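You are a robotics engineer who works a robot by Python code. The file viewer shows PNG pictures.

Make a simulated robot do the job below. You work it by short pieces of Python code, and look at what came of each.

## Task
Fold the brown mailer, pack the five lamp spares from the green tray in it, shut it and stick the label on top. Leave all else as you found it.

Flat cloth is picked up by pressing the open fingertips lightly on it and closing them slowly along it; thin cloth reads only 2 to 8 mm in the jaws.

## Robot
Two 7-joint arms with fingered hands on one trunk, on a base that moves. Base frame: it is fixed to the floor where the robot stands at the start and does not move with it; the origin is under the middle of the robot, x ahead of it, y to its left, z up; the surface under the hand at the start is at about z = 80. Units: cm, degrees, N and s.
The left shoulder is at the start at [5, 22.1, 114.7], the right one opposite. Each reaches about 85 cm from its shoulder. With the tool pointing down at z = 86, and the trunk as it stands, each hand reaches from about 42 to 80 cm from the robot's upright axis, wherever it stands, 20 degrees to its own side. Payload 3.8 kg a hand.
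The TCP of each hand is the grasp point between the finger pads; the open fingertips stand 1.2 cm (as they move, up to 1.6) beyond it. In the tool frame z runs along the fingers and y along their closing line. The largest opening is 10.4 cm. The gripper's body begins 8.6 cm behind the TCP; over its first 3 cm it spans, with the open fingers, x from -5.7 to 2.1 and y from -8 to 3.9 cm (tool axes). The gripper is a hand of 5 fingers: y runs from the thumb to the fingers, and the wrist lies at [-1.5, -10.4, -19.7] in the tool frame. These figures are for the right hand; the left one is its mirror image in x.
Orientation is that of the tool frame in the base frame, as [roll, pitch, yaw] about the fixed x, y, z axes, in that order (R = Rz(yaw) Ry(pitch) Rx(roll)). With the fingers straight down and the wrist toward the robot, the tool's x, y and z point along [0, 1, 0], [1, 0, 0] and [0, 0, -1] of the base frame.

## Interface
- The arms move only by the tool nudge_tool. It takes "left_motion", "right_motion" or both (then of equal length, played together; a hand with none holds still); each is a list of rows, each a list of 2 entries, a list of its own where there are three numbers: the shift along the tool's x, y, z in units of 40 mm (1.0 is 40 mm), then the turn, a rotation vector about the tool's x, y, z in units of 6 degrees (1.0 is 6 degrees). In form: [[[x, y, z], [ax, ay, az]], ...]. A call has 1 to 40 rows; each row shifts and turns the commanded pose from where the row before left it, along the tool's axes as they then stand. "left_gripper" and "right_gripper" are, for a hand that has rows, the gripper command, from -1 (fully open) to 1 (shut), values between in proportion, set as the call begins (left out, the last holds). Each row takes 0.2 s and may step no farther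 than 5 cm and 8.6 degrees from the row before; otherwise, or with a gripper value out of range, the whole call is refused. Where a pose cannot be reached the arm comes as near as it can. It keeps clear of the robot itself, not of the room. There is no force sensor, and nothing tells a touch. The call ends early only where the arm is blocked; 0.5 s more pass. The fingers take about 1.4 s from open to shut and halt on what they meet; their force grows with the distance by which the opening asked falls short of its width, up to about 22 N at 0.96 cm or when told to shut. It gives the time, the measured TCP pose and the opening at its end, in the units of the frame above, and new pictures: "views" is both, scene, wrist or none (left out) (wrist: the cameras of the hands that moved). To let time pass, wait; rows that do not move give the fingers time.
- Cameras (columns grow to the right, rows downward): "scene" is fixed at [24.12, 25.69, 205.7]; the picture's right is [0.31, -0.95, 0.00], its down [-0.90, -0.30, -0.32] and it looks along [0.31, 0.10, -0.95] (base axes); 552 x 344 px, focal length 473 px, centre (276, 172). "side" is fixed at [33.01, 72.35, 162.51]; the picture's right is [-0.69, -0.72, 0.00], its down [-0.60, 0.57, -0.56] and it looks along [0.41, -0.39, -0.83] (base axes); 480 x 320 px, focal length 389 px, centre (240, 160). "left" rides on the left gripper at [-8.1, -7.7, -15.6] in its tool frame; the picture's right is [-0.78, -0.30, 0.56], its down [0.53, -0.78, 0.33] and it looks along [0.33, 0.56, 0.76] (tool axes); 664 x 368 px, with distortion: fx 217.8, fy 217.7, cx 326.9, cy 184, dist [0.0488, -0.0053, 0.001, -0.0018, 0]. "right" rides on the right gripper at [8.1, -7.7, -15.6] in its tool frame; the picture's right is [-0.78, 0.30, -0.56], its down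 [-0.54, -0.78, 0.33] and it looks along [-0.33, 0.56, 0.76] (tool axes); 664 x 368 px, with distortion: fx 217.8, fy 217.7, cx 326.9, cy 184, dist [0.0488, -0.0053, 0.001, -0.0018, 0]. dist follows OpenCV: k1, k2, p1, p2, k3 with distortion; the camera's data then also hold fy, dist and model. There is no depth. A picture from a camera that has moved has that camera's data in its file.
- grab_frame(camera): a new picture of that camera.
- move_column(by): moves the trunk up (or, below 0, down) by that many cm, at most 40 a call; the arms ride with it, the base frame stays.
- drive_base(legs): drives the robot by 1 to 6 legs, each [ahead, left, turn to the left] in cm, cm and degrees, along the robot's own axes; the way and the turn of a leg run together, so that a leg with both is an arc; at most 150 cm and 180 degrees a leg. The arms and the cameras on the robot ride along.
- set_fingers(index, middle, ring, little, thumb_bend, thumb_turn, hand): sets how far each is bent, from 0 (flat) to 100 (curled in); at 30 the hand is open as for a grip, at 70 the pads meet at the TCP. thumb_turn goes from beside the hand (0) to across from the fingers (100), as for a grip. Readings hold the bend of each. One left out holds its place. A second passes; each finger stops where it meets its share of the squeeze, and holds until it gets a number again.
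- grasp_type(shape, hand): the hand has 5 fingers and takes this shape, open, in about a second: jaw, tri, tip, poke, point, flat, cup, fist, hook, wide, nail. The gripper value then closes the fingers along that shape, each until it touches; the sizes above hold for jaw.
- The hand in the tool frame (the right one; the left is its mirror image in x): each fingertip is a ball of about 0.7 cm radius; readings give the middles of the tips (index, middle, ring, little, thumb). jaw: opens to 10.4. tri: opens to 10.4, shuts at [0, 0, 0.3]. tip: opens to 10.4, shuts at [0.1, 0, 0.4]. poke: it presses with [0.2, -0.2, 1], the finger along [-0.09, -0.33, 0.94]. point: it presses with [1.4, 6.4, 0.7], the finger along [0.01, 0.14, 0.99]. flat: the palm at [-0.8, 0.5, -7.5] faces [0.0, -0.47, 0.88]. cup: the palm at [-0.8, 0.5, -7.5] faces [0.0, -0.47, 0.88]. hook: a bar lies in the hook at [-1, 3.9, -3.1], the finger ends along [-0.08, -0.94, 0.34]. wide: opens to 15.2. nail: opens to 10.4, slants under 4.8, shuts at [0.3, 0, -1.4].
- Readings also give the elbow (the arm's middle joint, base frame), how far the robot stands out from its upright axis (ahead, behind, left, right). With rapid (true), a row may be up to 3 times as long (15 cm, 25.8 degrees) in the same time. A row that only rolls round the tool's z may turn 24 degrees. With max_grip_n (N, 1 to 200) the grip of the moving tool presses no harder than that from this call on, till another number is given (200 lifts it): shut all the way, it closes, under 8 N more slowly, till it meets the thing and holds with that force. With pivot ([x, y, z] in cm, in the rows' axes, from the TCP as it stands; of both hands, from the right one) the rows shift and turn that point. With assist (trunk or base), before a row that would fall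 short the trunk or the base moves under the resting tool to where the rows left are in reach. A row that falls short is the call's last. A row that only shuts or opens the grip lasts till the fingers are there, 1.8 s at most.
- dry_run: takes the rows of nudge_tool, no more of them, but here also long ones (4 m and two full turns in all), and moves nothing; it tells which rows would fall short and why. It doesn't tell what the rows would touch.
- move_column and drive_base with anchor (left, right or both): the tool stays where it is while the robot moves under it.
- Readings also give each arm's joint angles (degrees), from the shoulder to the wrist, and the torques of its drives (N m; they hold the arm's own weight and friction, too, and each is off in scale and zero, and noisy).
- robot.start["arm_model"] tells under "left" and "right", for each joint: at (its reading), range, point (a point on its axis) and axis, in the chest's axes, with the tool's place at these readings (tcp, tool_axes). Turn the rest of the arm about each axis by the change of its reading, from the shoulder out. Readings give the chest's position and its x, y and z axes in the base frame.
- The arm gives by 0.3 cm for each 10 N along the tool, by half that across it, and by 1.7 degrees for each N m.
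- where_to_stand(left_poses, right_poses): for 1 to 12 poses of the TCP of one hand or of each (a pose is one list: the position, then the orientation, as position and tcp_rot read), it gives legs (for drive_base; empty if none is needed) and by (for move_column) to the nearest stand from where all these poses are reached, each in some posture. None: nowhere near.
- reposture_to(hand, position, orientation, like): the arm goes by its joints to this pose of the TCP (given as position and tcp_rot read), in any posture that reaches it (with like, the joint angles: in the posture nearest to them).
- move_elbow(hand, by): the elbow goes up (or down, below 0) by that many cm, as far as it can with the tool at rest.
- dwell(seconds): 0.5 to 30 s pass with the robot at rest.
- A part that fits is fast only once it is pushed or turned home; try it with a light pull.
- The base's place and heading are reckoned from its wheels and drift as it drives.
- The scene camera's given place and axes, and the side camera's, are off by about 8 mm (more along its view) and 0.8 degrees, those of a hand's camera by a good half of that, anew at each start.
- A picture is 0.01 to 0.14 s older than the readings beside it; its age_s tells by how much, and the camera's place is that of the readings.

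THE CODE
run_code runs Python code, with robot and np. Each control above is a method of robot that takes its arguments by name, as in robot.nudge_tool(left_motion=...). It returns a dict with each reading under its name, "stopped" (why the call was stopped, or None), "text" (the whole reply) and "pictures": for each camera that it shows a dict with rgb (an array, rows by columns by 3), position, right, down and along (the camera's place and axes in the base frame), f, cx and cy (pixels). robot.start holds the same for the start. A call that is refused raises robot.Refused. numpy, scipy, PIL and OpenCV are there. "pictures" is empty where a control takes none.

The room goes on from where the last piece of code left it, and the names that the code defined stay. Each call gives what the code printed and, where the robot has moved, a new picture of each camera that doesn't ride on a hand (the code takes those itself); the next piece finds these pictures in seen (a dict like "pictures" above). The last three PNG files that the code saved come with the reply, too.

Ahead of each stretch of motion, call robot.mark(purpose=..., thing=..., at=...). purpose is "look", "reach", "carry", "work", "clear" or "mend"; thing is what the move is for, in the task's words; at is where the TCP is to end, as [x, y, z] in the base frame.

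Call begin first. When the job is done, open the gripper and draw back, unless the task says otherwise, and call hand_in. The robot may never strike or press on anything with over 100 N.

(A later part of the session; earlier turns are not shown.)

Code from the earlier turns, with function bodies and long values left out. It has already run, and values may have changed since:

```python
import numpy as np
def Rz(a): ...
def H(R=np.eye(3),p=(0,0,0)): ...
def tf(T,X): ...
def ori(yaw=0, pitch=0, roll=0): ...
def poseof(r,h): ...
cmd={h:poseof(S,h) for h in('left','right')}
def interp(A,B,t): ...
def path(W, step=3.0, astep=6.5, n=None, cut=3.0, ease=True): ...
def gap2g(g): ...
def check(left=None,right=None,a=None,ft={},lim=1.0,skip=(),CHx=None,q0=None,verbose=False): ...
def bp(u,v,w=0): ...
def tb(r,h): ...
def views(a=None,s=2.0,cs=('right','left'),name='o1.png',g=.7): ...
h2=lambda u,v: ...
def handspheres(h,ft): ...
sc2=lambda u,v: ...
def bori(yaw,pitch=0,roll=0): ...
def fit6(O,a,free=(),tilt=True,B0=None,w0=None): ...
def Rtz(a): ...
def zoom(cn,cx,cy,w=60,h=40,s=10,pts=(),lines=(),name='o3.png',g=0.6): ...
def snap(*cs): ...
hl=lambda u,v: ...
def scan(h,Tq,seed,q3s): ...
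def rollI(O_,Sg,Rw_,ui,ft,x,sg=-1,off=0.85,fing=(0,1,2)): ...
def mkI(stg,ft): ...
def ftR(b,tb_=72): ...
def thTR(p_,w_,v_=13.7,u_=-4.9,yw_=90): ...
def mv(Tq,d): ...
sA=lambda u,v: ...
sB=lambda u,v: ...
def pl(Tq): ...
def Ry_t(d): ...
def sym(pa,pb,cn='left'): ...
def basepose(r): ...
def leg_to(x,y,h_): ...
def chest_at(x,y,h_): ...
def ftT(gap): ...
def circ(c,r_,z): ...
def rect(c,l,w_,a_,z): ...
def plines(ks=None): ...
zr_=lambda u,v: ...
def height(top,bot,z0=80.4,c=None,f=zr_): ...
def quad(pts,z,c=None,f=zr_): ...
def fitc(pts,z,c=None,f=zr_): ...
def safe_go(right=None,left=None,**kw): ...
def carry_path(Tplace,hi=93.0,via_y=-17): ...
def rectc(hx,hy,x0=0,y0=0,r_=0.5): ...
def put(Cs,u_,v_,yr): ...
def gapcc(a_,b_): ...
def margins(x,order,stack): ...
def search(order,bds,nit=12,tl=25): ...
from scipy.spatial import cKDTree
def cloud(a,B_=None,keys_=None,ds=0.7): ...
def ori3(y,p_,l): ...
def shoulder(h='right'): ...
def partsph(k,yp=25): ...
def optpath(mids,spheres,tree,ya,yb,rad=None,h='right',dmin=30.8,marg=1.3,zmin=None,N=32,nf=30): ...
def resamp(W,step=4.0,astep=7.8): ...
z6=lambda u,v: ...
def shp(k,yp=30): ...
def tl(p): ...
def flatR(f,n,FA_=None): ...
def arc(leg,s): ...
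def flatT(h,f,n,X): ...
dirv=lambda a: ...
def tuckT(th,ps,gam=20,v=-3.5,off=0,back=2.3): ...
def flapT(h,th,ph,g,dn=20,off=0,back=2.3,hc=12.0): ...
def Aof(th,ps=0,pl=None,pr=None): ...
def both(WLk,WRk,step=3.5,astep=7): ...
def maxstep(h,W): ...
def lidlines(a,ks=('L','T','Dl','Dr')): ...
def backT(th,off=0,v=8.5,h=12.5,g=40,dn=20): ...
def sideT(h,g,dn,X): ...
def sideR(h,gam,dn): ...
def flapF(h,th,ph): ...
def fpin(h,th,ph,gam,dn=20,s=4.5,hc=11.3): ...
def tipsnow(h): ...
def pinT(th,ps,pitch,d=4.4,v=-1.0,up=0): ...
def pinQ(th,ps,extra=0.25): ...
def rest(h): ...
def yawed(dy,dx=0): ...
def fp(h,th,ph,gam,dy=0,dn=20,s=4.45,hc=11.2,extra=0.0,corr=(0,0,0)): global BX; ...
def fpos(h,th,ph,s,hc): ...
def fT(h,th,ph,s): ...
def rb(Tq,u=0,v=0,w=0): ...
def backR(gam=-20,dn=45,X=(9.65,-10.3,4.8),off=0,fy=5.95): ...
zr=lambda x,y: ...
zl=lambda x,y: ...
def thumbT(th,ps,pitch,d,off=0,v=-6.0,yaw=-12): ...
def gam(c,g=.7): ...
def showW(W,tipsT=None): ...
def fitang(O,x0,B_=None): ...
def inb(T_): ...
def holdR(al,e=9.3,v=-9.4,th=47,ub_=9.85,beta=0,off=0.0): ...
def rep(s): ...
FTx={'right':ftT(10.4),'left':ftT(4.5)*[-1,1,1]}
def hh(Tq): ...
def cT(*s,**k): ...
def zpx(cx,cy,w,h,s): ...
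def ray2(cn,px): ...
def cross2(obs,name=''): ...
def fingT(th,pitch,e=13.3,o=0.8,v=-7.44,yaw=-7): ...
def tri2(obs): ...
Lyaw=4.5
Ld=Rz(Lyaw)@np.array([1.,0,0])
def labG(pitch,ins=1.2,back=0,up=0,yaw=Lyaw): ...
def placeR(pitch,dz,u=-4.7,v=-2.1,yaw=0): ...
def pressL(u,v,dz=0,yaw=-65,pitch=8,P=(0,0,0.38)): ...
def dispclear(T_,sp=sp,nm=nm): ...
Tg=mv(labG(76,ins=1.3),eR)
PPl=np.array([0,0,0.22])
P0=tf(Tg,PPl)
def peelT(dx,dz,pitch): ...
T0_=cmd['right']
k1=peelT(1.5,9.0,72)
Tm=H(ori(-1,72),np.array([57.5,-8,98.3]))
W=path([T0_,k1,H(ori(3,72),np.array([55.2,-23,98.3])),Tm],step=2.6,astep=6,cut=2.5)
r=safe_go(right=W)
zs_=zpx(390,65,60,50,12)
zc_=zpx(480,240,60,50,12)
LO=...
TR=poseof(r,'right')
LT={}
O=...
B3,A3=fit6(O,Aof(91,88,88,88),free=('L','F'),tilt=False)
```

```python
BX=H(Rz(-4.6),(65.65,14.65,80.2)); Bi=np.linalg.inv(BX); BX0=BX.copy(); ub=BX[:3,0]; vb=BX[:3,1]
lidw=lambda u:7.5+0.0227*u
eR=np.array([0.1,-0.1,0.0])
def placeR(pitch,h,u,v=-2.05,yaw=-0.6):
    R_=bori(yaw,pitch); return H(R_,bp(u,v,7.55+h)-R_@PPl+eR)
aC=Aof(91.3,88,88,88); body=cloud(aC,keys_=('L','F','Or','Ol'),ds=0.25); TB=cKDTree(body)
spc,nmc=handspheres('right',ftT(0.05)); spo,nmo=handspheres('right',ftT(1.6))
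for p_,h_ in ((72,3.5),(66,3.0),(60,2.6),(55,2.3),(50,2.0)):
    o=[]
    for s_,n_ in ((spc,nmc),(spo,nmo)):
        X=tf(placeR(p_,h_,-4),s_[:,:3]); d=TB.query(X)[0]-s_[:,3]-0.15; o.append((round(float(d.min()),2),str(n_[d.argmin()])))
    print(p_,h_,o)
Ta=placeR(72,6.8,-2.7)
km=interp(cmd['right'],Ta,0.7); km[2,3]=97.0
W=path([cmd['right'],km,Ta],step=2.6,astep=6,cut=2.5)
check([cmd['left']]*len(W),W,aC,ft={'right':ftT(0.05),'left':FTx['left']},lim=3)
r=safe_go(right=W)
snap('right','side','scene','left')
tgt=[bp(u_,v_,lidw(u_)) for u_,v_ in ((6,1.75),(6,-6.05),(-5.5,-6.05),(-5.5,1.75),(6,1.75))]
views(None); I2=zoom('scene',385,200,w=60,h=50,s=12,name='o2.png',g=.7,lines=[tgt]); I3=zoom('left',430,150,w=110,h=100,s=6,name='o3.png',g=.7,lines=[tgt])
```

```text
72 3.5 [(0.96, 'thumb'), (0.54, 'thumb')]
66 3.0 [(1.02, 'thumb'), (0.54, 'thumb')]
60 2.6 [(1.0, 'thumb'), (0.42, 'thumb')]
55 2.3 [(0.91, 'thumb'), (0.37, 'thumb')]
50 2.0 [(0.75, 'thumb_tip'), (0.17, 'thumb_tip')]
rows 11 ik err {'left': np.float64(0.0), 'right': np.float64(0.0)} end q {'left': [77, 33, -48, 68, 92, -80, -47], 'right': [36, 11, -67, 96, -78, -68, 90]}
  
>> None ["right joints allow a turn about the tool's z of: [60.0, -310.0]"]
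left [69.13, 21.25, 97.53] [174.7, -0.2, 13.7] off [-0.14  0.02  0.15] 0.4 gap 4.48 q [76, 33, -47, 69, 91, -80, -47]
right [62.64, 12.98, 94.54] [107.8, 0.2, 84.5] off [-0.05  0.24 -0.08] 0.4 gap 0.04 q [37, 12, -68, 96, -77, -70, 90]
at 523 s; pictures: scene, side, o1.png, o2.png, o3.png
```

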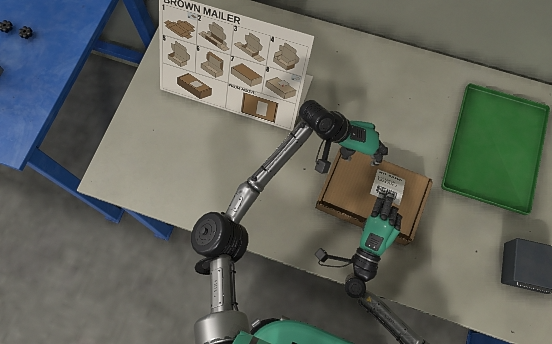

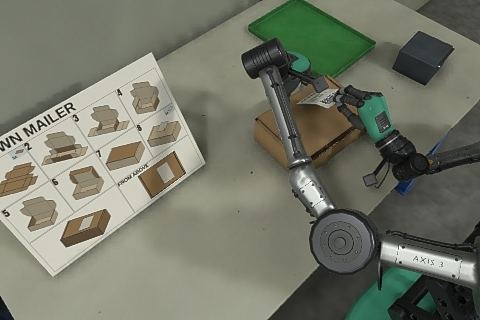

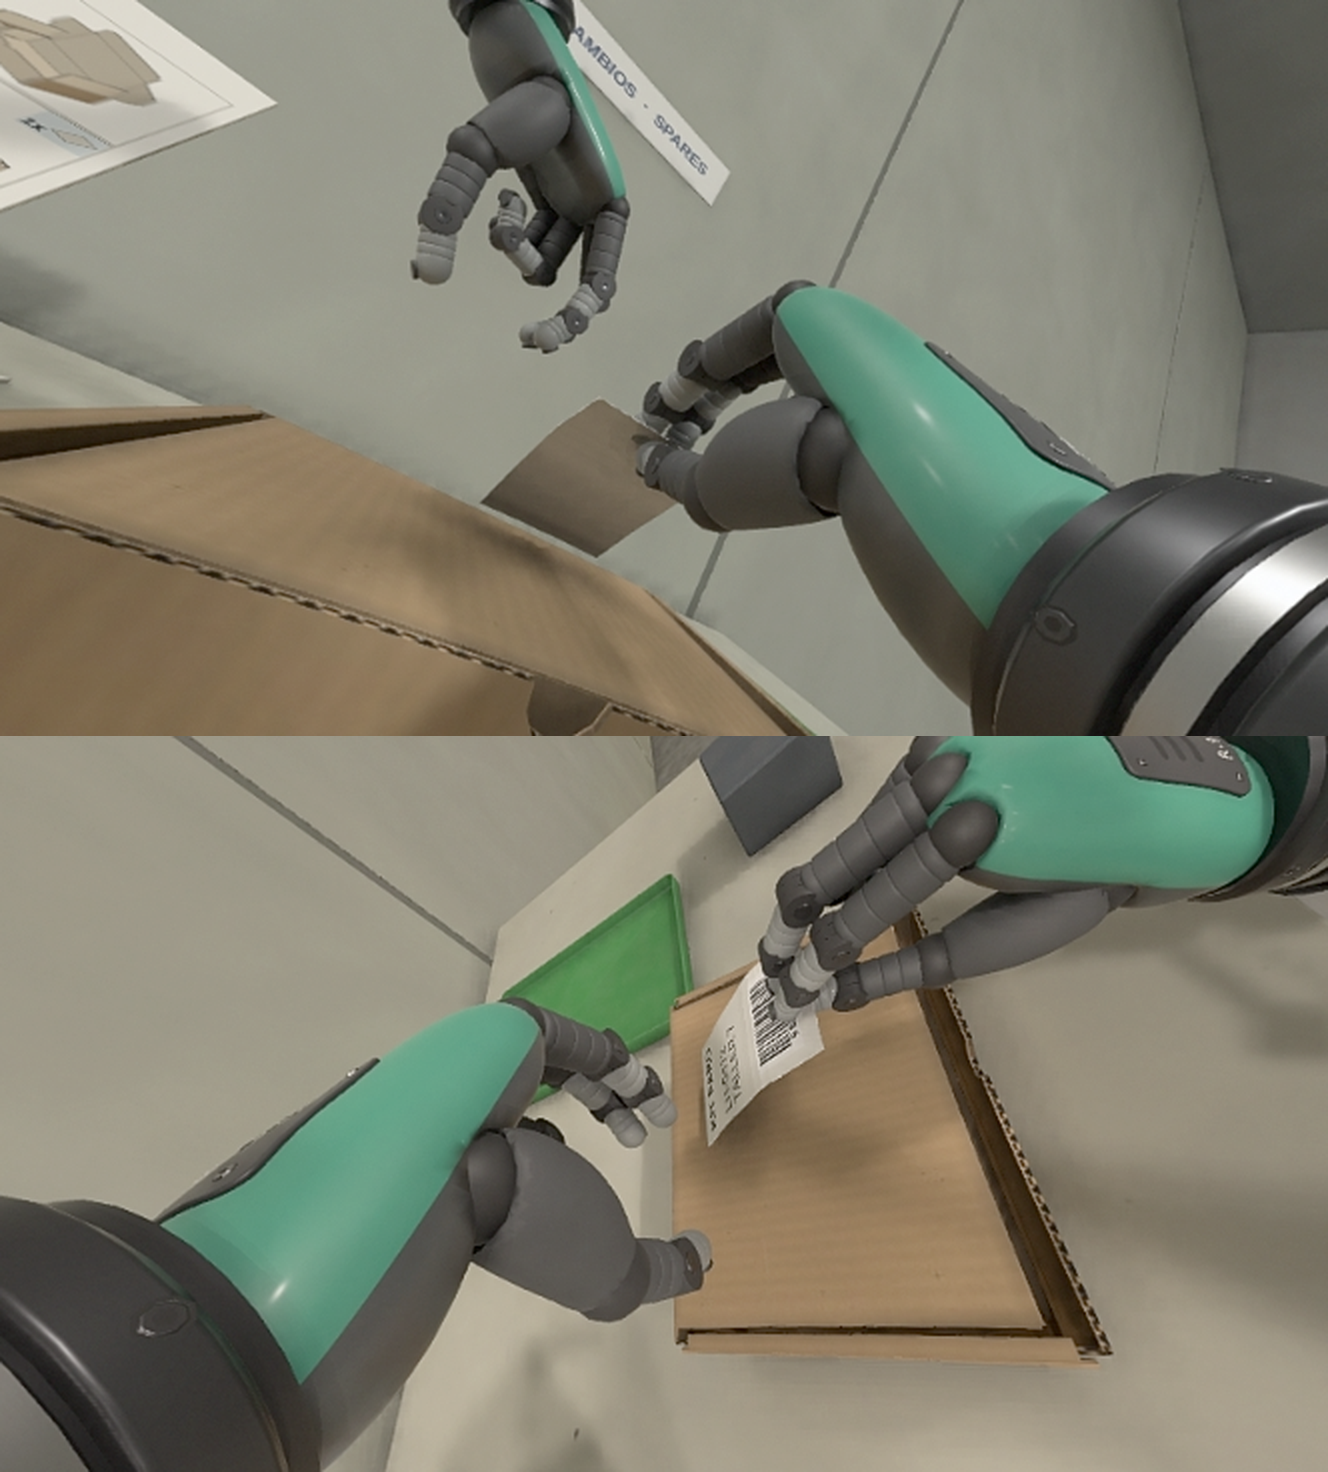

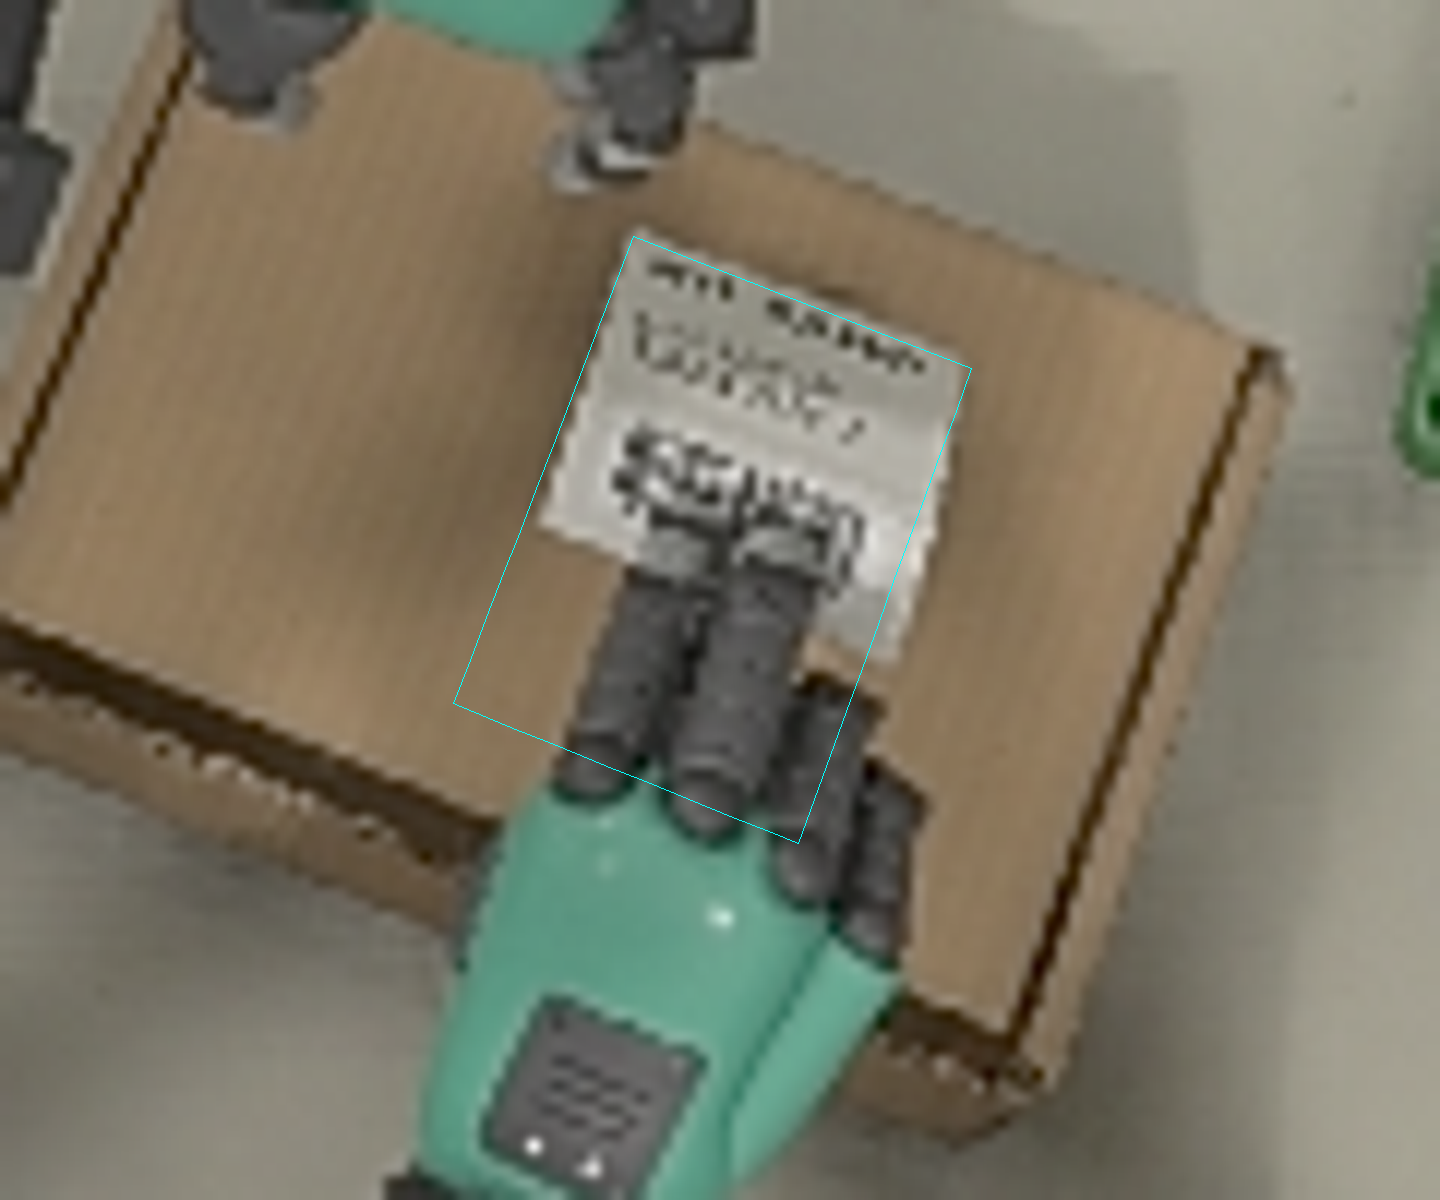

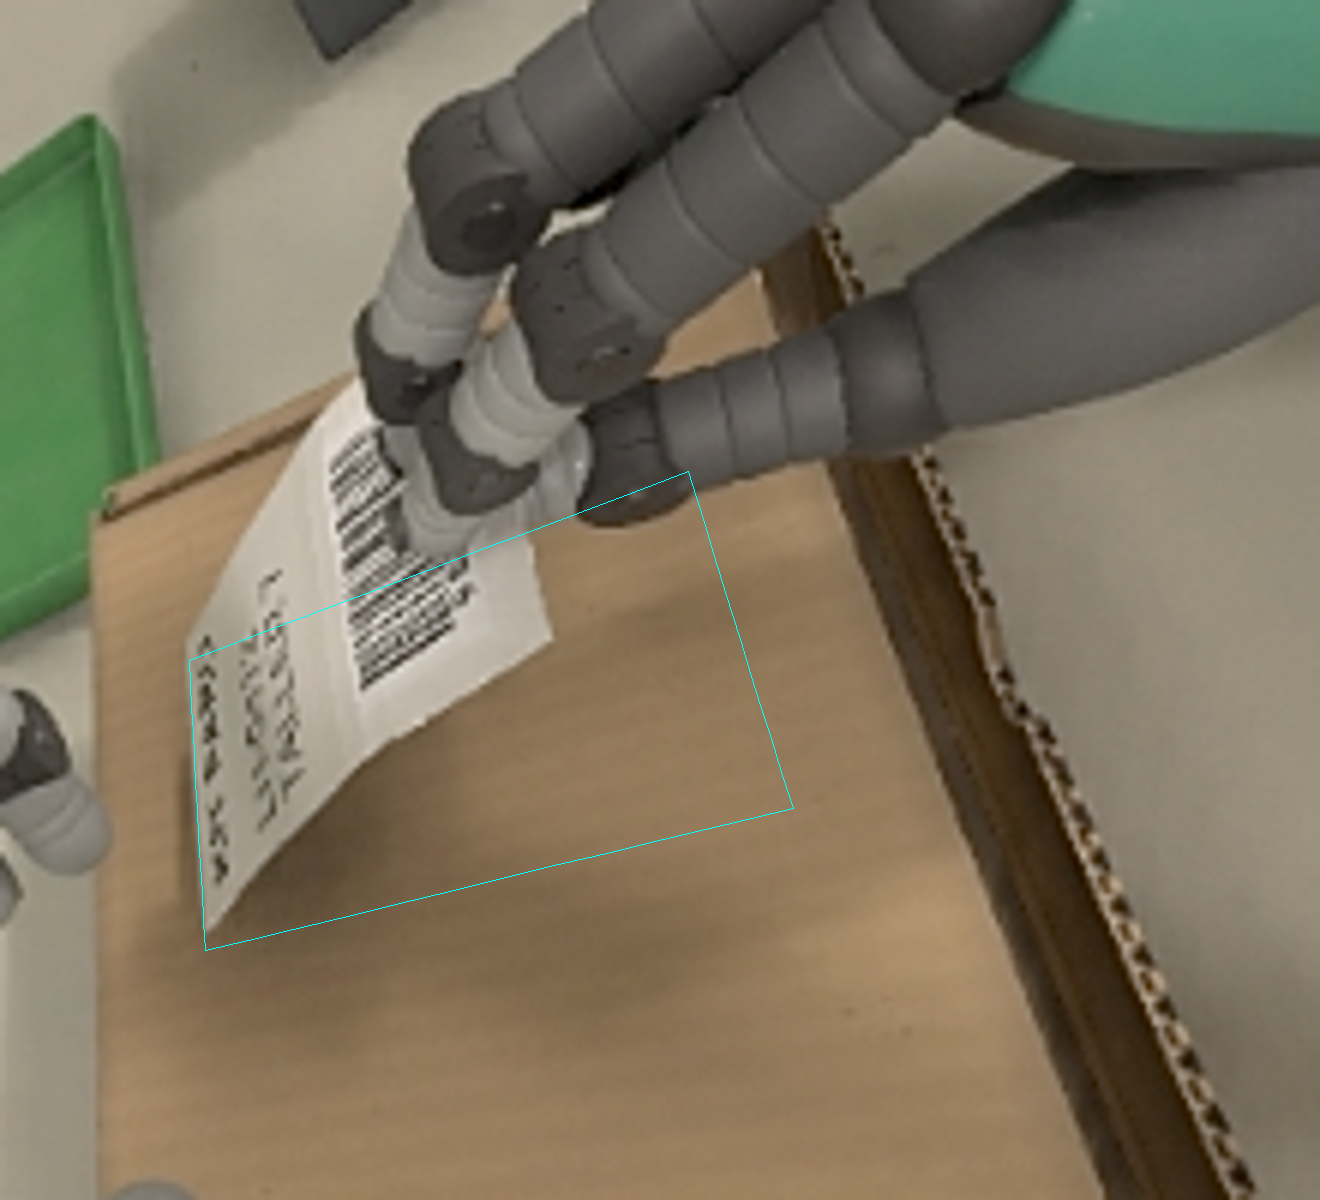

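```python
def pressL(u,v=-2.15,dz=0,yaw=-78,pitch=0):
    R_=bori(yaw,pitch); return H(R_,bp(u,v,lidw(u)+0.72+dz)-R_@np.array([0,0,0.36])+np.array([0.1,0,0]))
eR=np.array([0.08,-0.2,0.05])
WR=[placeR(*s) for s in [(71.5,6.3,-2.65),(70,5.6,-2.75),(68,4.8,-3.1),(65.5,4.0,-3.45),(63,3.3,-3.7),(61,2.85,-3.85),(60,2.65,-3.9)]]
L0=cmd['left']; Th=pressL(4.2,dz=2.4); lm=pressL(4.0,v=0.5,dz=6.5,yaw=-76,pitch=2)
WL=path([L0,lm,Th],n=len(WR))
print(maxstep('left',WL)); check(WL,WR,aC,ft={'right':ftT(0.05),'left':FTx['left']},lim=2)
r=safe_go(left=WL,right=WR)
snap('right','side','scene','left')
views(None); I2=zoom('scene',385,200,w=60,h=50,s=12,name='o2.png',g=.7,lines=[tgt]); I3=zoom('left',400,220,w=120,h=110,s=6,name='o3.png',g=.7,lines=[tgt])
print(tb(r,'left'),tb(r,'right'))
```

```text
(np.float64(2.2), np.float64(1.6))
rows 7 ik err {'left': np.float64(0.0), 'right': np.float64(0.0)} end q {'left': [78, 18, -55, 55, 86, -77, -52], 'right': [33, 12, -65, 100, -67, -68, 83]}
  r L/thumb 1.17@6; r F/thumb 1.35@6; r T/thumb 1.45@6; r L/thumb_tip 1.46@6
>> None ["left joints allow a turn about the tool's z of: [20.0, -160.0]", "right joints allow a turn about the tool's z of: [50.0, -300.0]"]
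left [69.56, 12.22, 91.19] [-179.9, 0.1, 7.4] off [-0.2   0.05 -0.09] 0.1 gap 4.47 q [77, 18, -53, 56, 85, -78, -52]
right [61.39, 12.78, 90.66] [119.8, 0.1, 84.6] off [-0.1   0.04  0.1 ] 0.3 gap 0.04 q [33, 11, -66, 100, -67, -69, 83]
[[ 3.87 -5.22 10.56]
 [ 5.57 -4.94 10.53]
 [ 6.42 -0.92 16.41]
 [ 7.48 -0.61 17.18]
 [ 3.46  0.8  10.69]] [[ -3.55  -1.47  10.81]
 [ -3.57  -3.18  10.78]
 [-10.06  -4.61  13.42]
 [-10.46  -5.74  13.6 ]
 [ -4.14  -2.26  10.04]]
at 525 s; pictures: scene, side, o1.png, o2.png, o3.png
```

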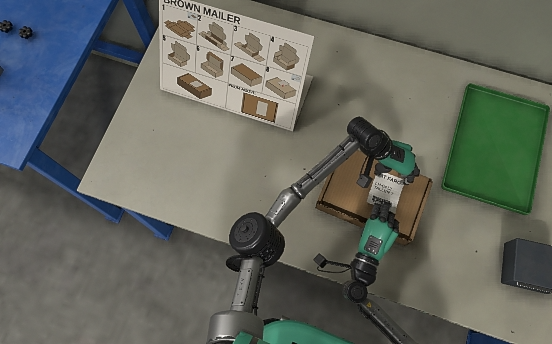

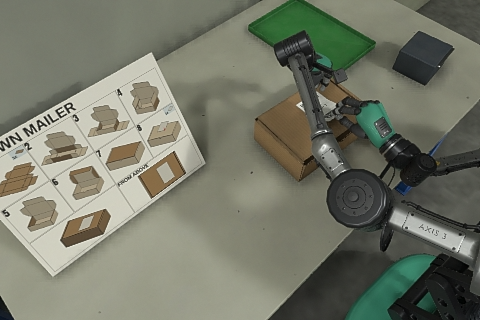

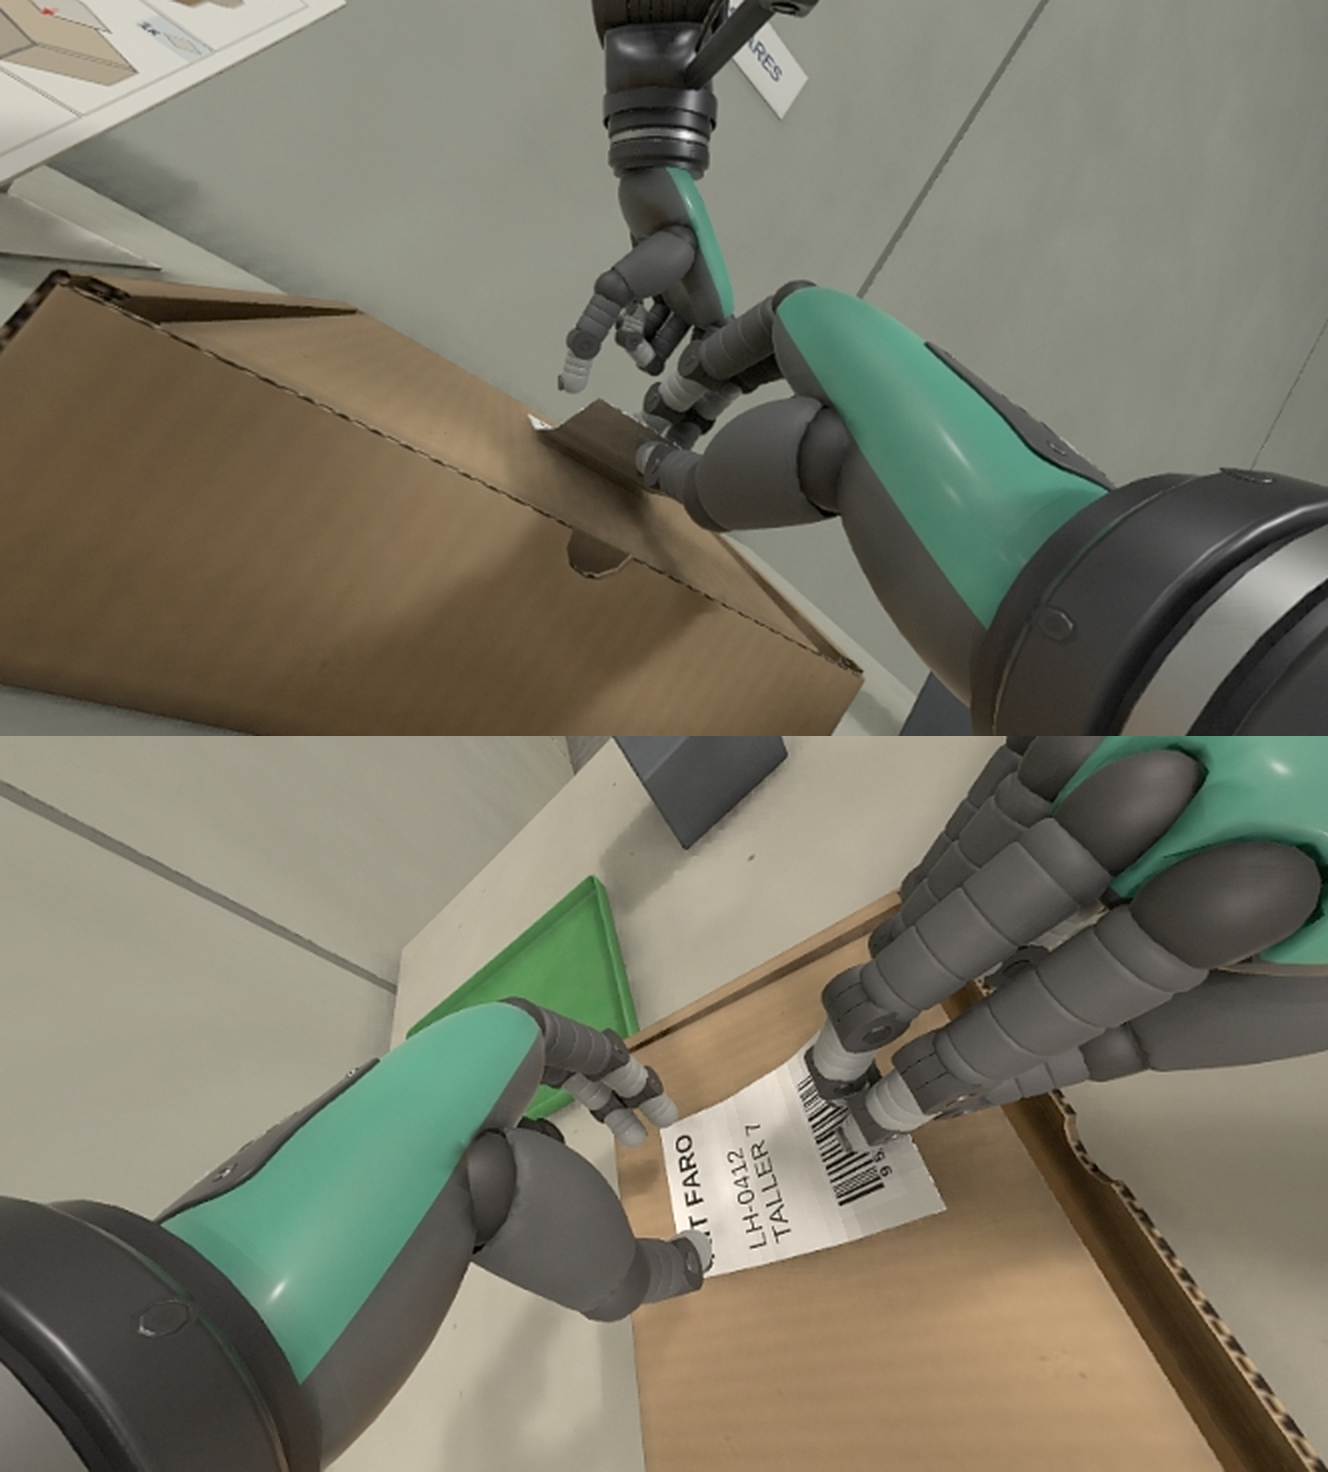

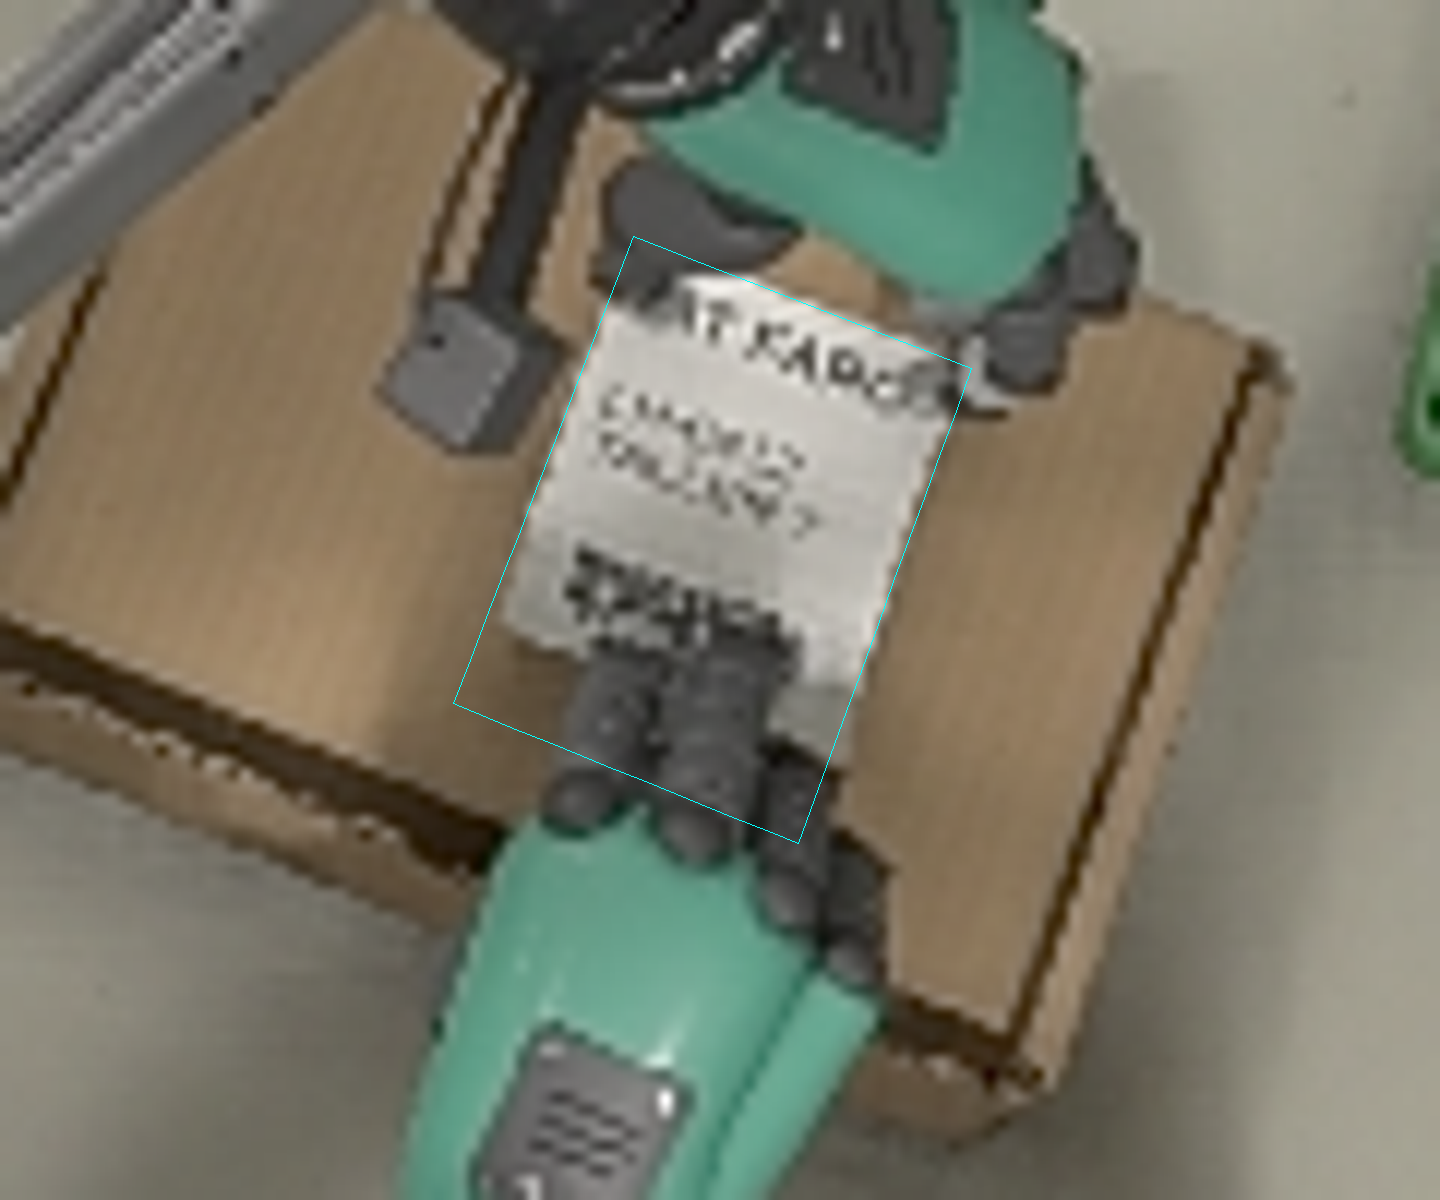

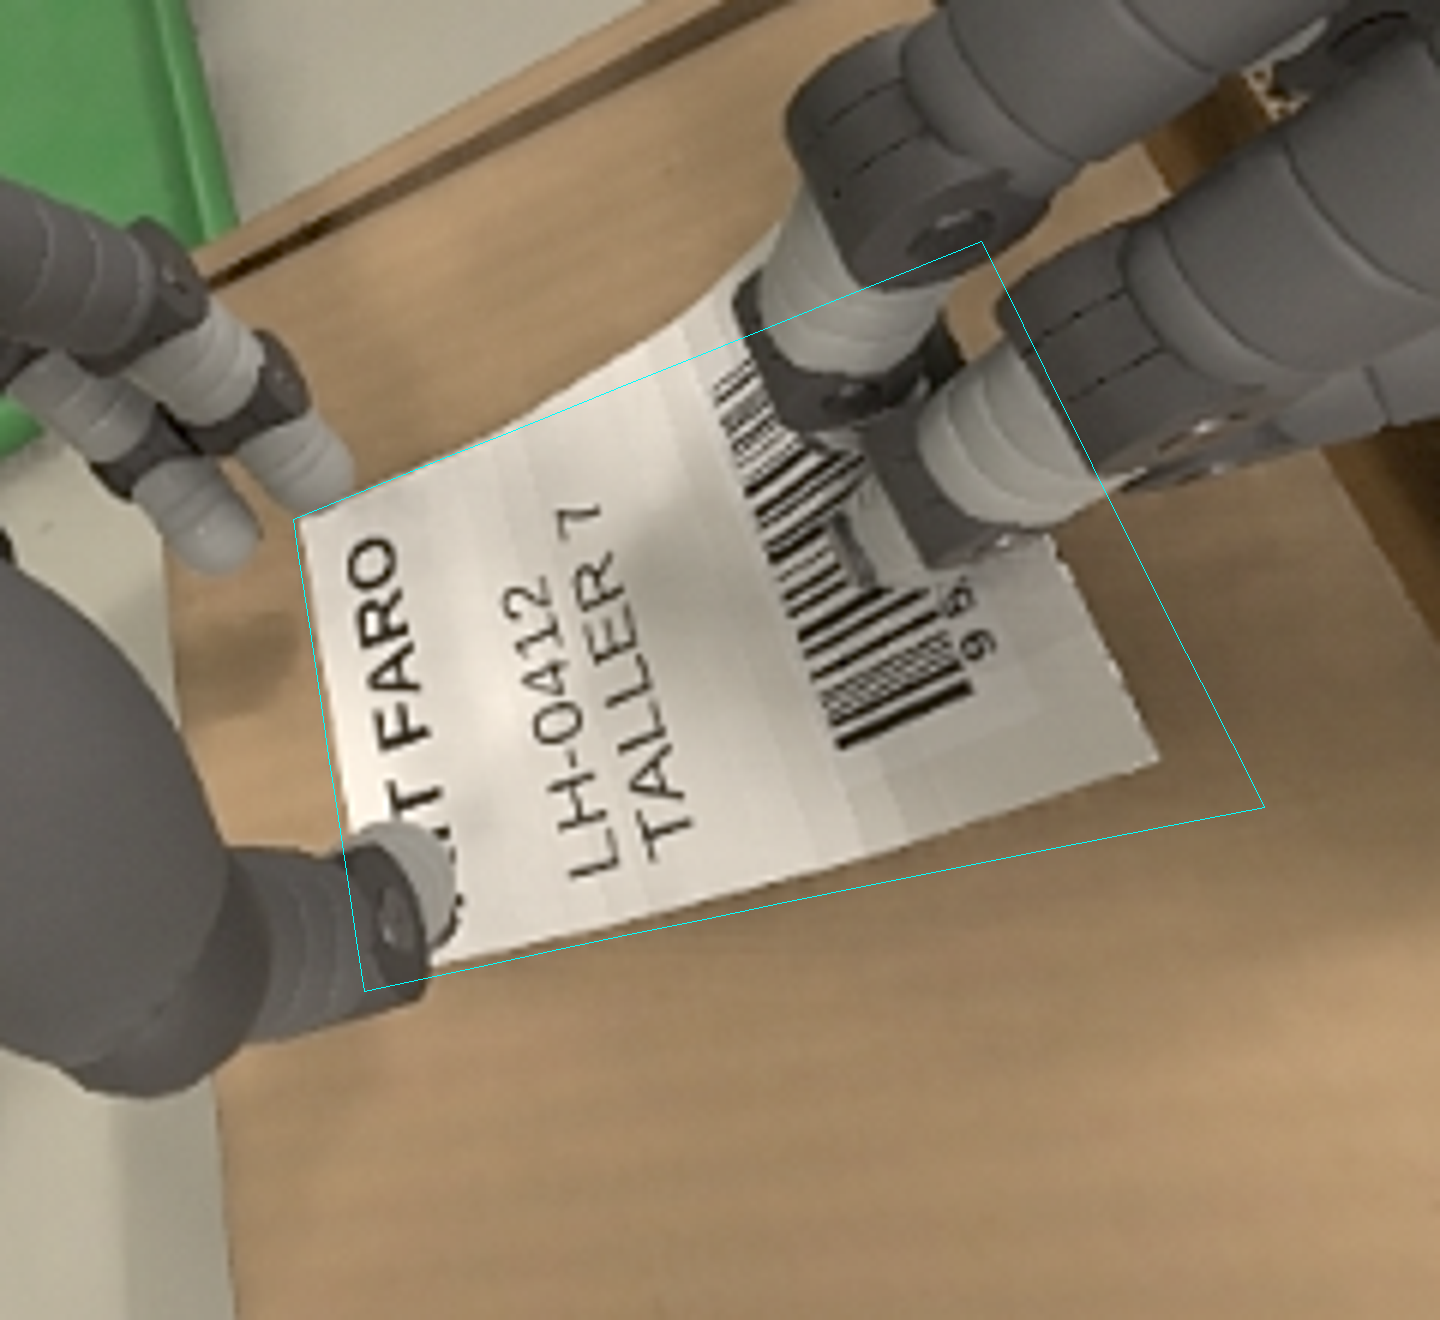

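```python
WL=[pressL(4.2,dz=z_) for z_ in (1.4,0.55,0.05,-0.2,-0.28)]
robot.mark(purpose='work',thing='press the label onto the lid',at=[round(float(v),1) for v in WL[-1][:3,3]])
tq0=np.array(r['left_joint_torques']) if 'left_joint_torques' in r else None
print([k for k in r if 'torq' in k])
r=safe_go(left=WL)
snap('right','side','scene','left')
I2=zoom('right',310,210,w=80,h=60,s=9,name='o2.png',g=.6); I3=zoom('left',400,220,w=120,h=110,s=6,name='o3.png',g=.7,lines=[tgt])
print(tb(r,'left'),r['left_fingertips'])
```

```text
['left_joint torques', 'right_joint torques']
>> None ["left joints allow a turn about the tool's z of: [20.0, -160.0]"]
left [69.66, 12.08, 88.92] [179.8, -0.1, 7.3] off [-0.1  -0.09  0.32] 0.2 gap 4.47 q [76, 18, -55, 55, 86, -75, -53]
right [61.38, 12.76, 90.65] [119.8, 0.1, 84.6] off [-0.11  0.02  0.09] 0.3 gap 0.04 q [33, 11, -66, 100, -67, -69, 83]
[[ 3.92 -5.29  8.35]
 [ 5.71 -4.84  8.42]
 [ 6.51 -1.03 14.14]
 [ 7.56 -0.72 14.91]
 [ 3.58  0.67  8.4 ]] [[-0.91, 2.92, 0.38], [0.94, 2.85, 0.31], [2.52, -0.69, -5.42], [3.61, -0.77, -6.19], [-0.01, -2.98, 0.31]]
at 527 s; pictures: scene, side, o2.png, o3.png
```

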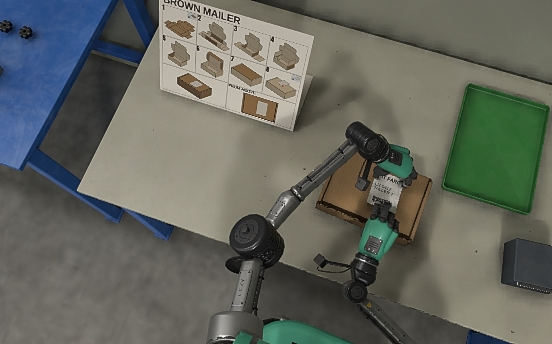

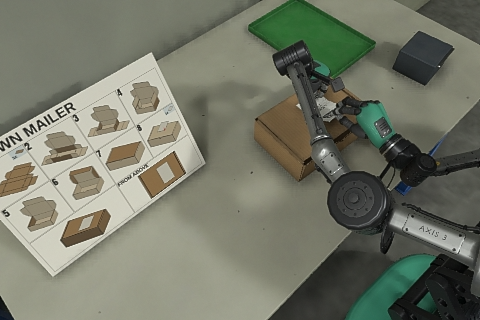

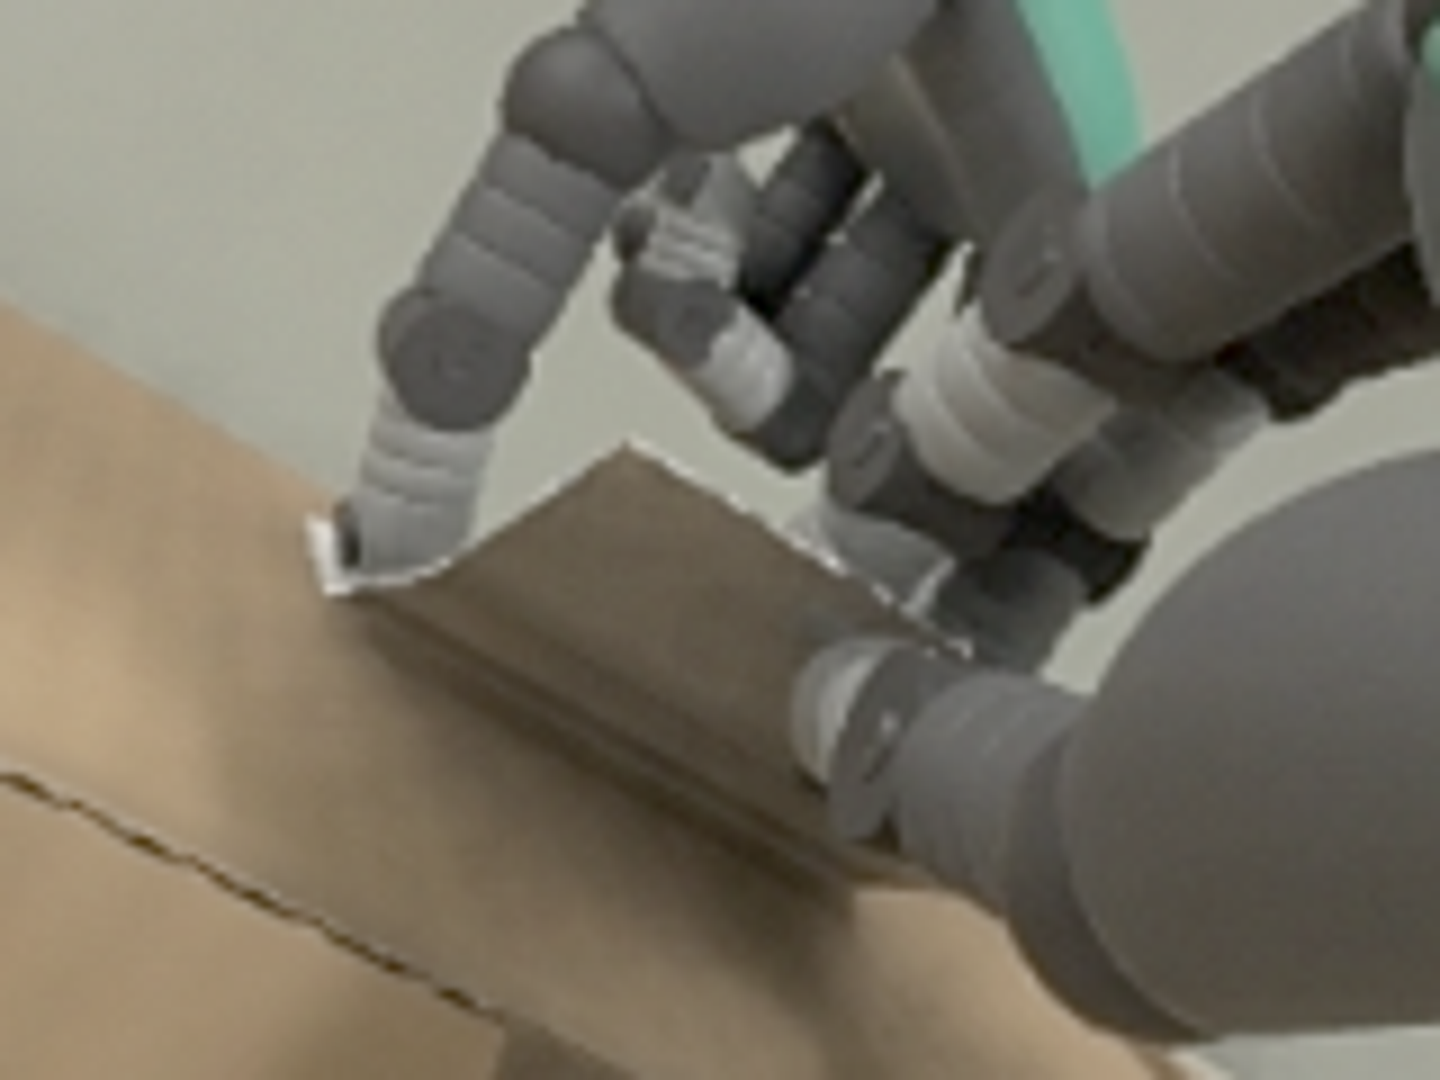

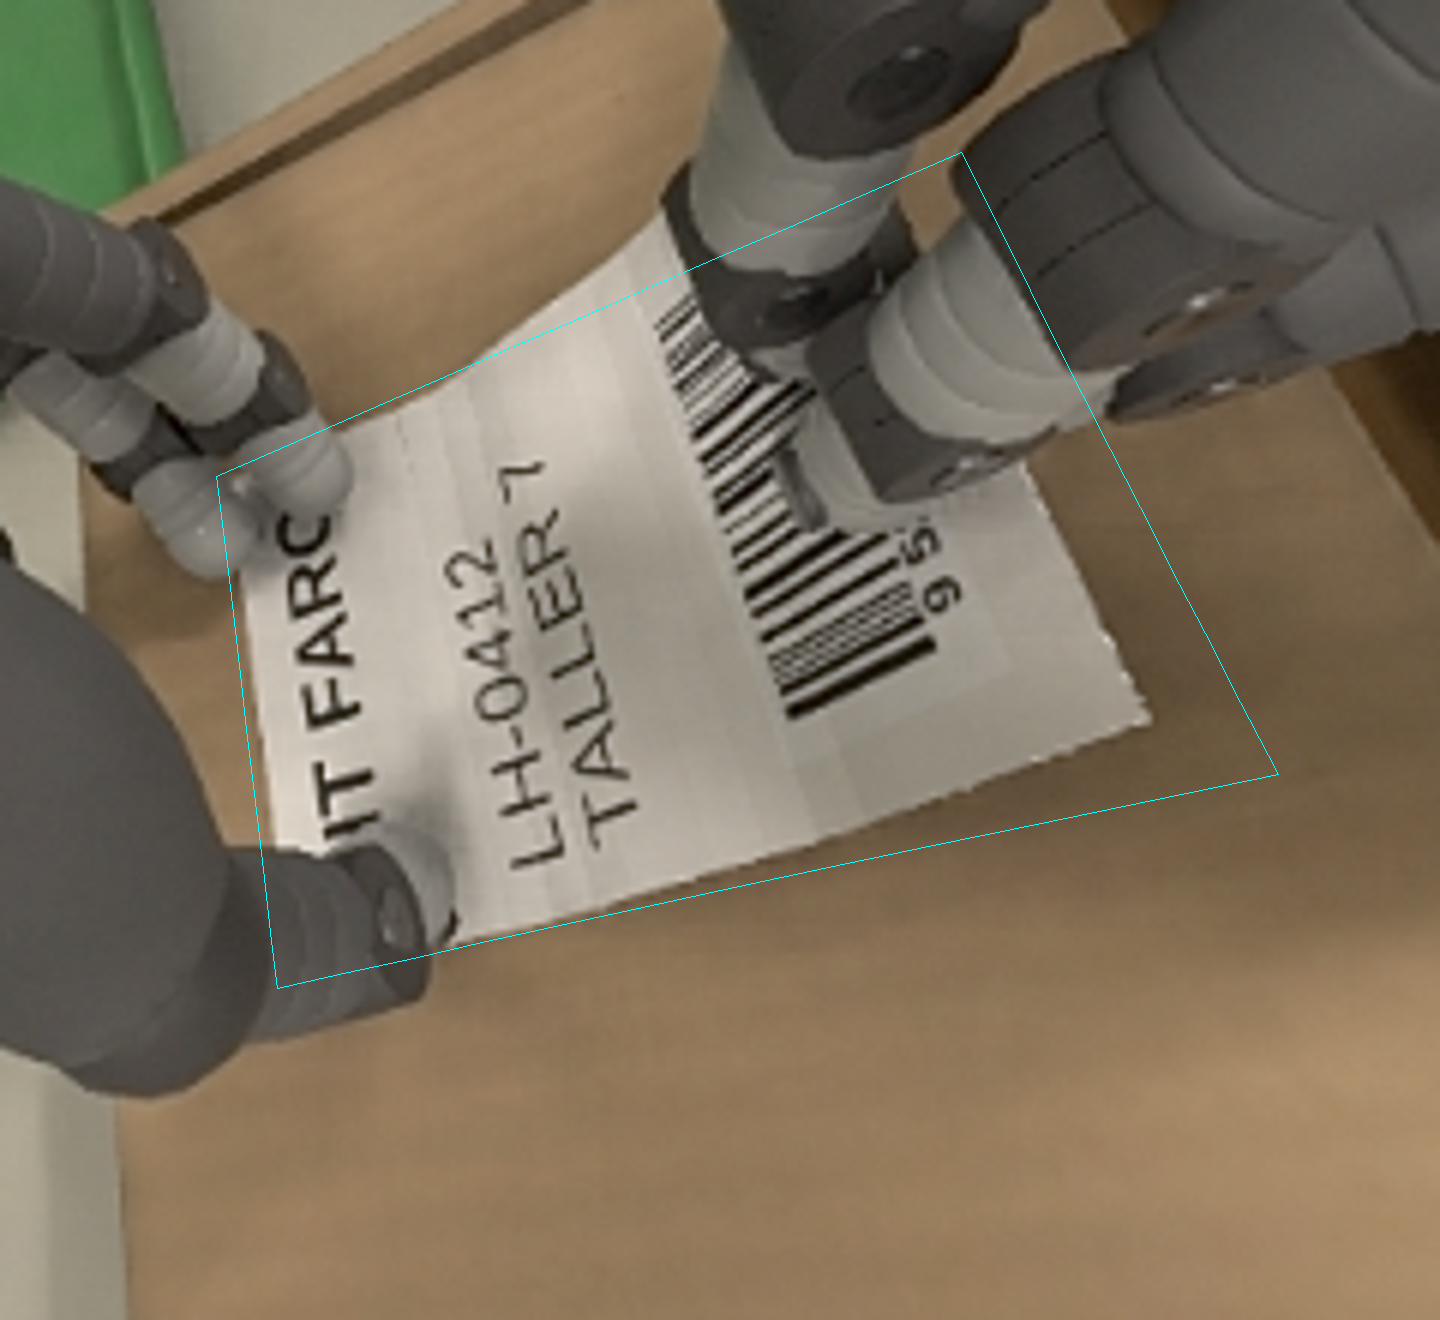

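```python
WR=[placeR(60,2.75,-3.9),placeR(60,2.85,-4.0),placeR(60,2.9,-4.7),placeR(60,3.0,-6.1),placeR(60,3.2,-8.0),placeR(60,3.5,-10.0),placeR(60,3.8,-11.6),placeR(60,4.0,-12.4)]
check([cmd['left']]*len(WR),WR,aC,ft={'right':ftT(1.6),'left':FTx['left']},lim=0.9)
robot.mark(purpose='clear',thing='label',at=[round(float(v),1) for v in WR[-1][:3,3]])
r=safe_go(right=WR,rg=gap2g(1.6))
snap('right','side','scene','left')
I2=zoom('right',300,210,w=90,h=60,s=8,name='o2.png',g=.6); I3=zoom('left',400,220,w=120,h=110,s=6,name='o3.png',g=.7,lines=[tgt])
print(tb(r,'left'))
```

```text
rows 8 ik err {'left': np.float64(0.0), 'right': np.float64(0.0)} end q {'left': [76, 18, -56, 54, 86, -75, -54], 'right': [24, 14, -70, 113, -73, -75, 77]}
  l L/middle_tip -0.40@7; l L/index_tip -0.31@7; l L/thumb_tip -0.21@0; l L/middle 0.51@7; l L/index 0.59@0; l L/thumb 0.66@7; r L/thumb 0.69@0; r F/thumb 0.78@3; r L/thumb_tip 0.90@0
>> None ["right joints allow a turn about the tool's z of: [50.0, -290.0]"]
left [69.7, 12.03, 88.95] [179.6, -0.3, 7.3] off [-0.06 -0.14  0.35] 0.5 gap 4.54 q [76, 18, -55, 55, 86, -75, -53]
right [52.91, 13.44, 91.86] [119.8, 0.1, 84.6] off [-0.11  0.02 -0.05] 0.3 gap 1.54 q [26, 14, -72, 113, -72, -77, 77]
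[[ 4.06 -5.49  8.48]
 [ 5.64 -5.05  8.42]
 [ 6.54 -1.06 14.18]
 [ 7.58 -0.75 14.95]
 [ 3.62  0.63  8.42]]
at 529 s; pictures: scene, side, o2.png, o3.png
```

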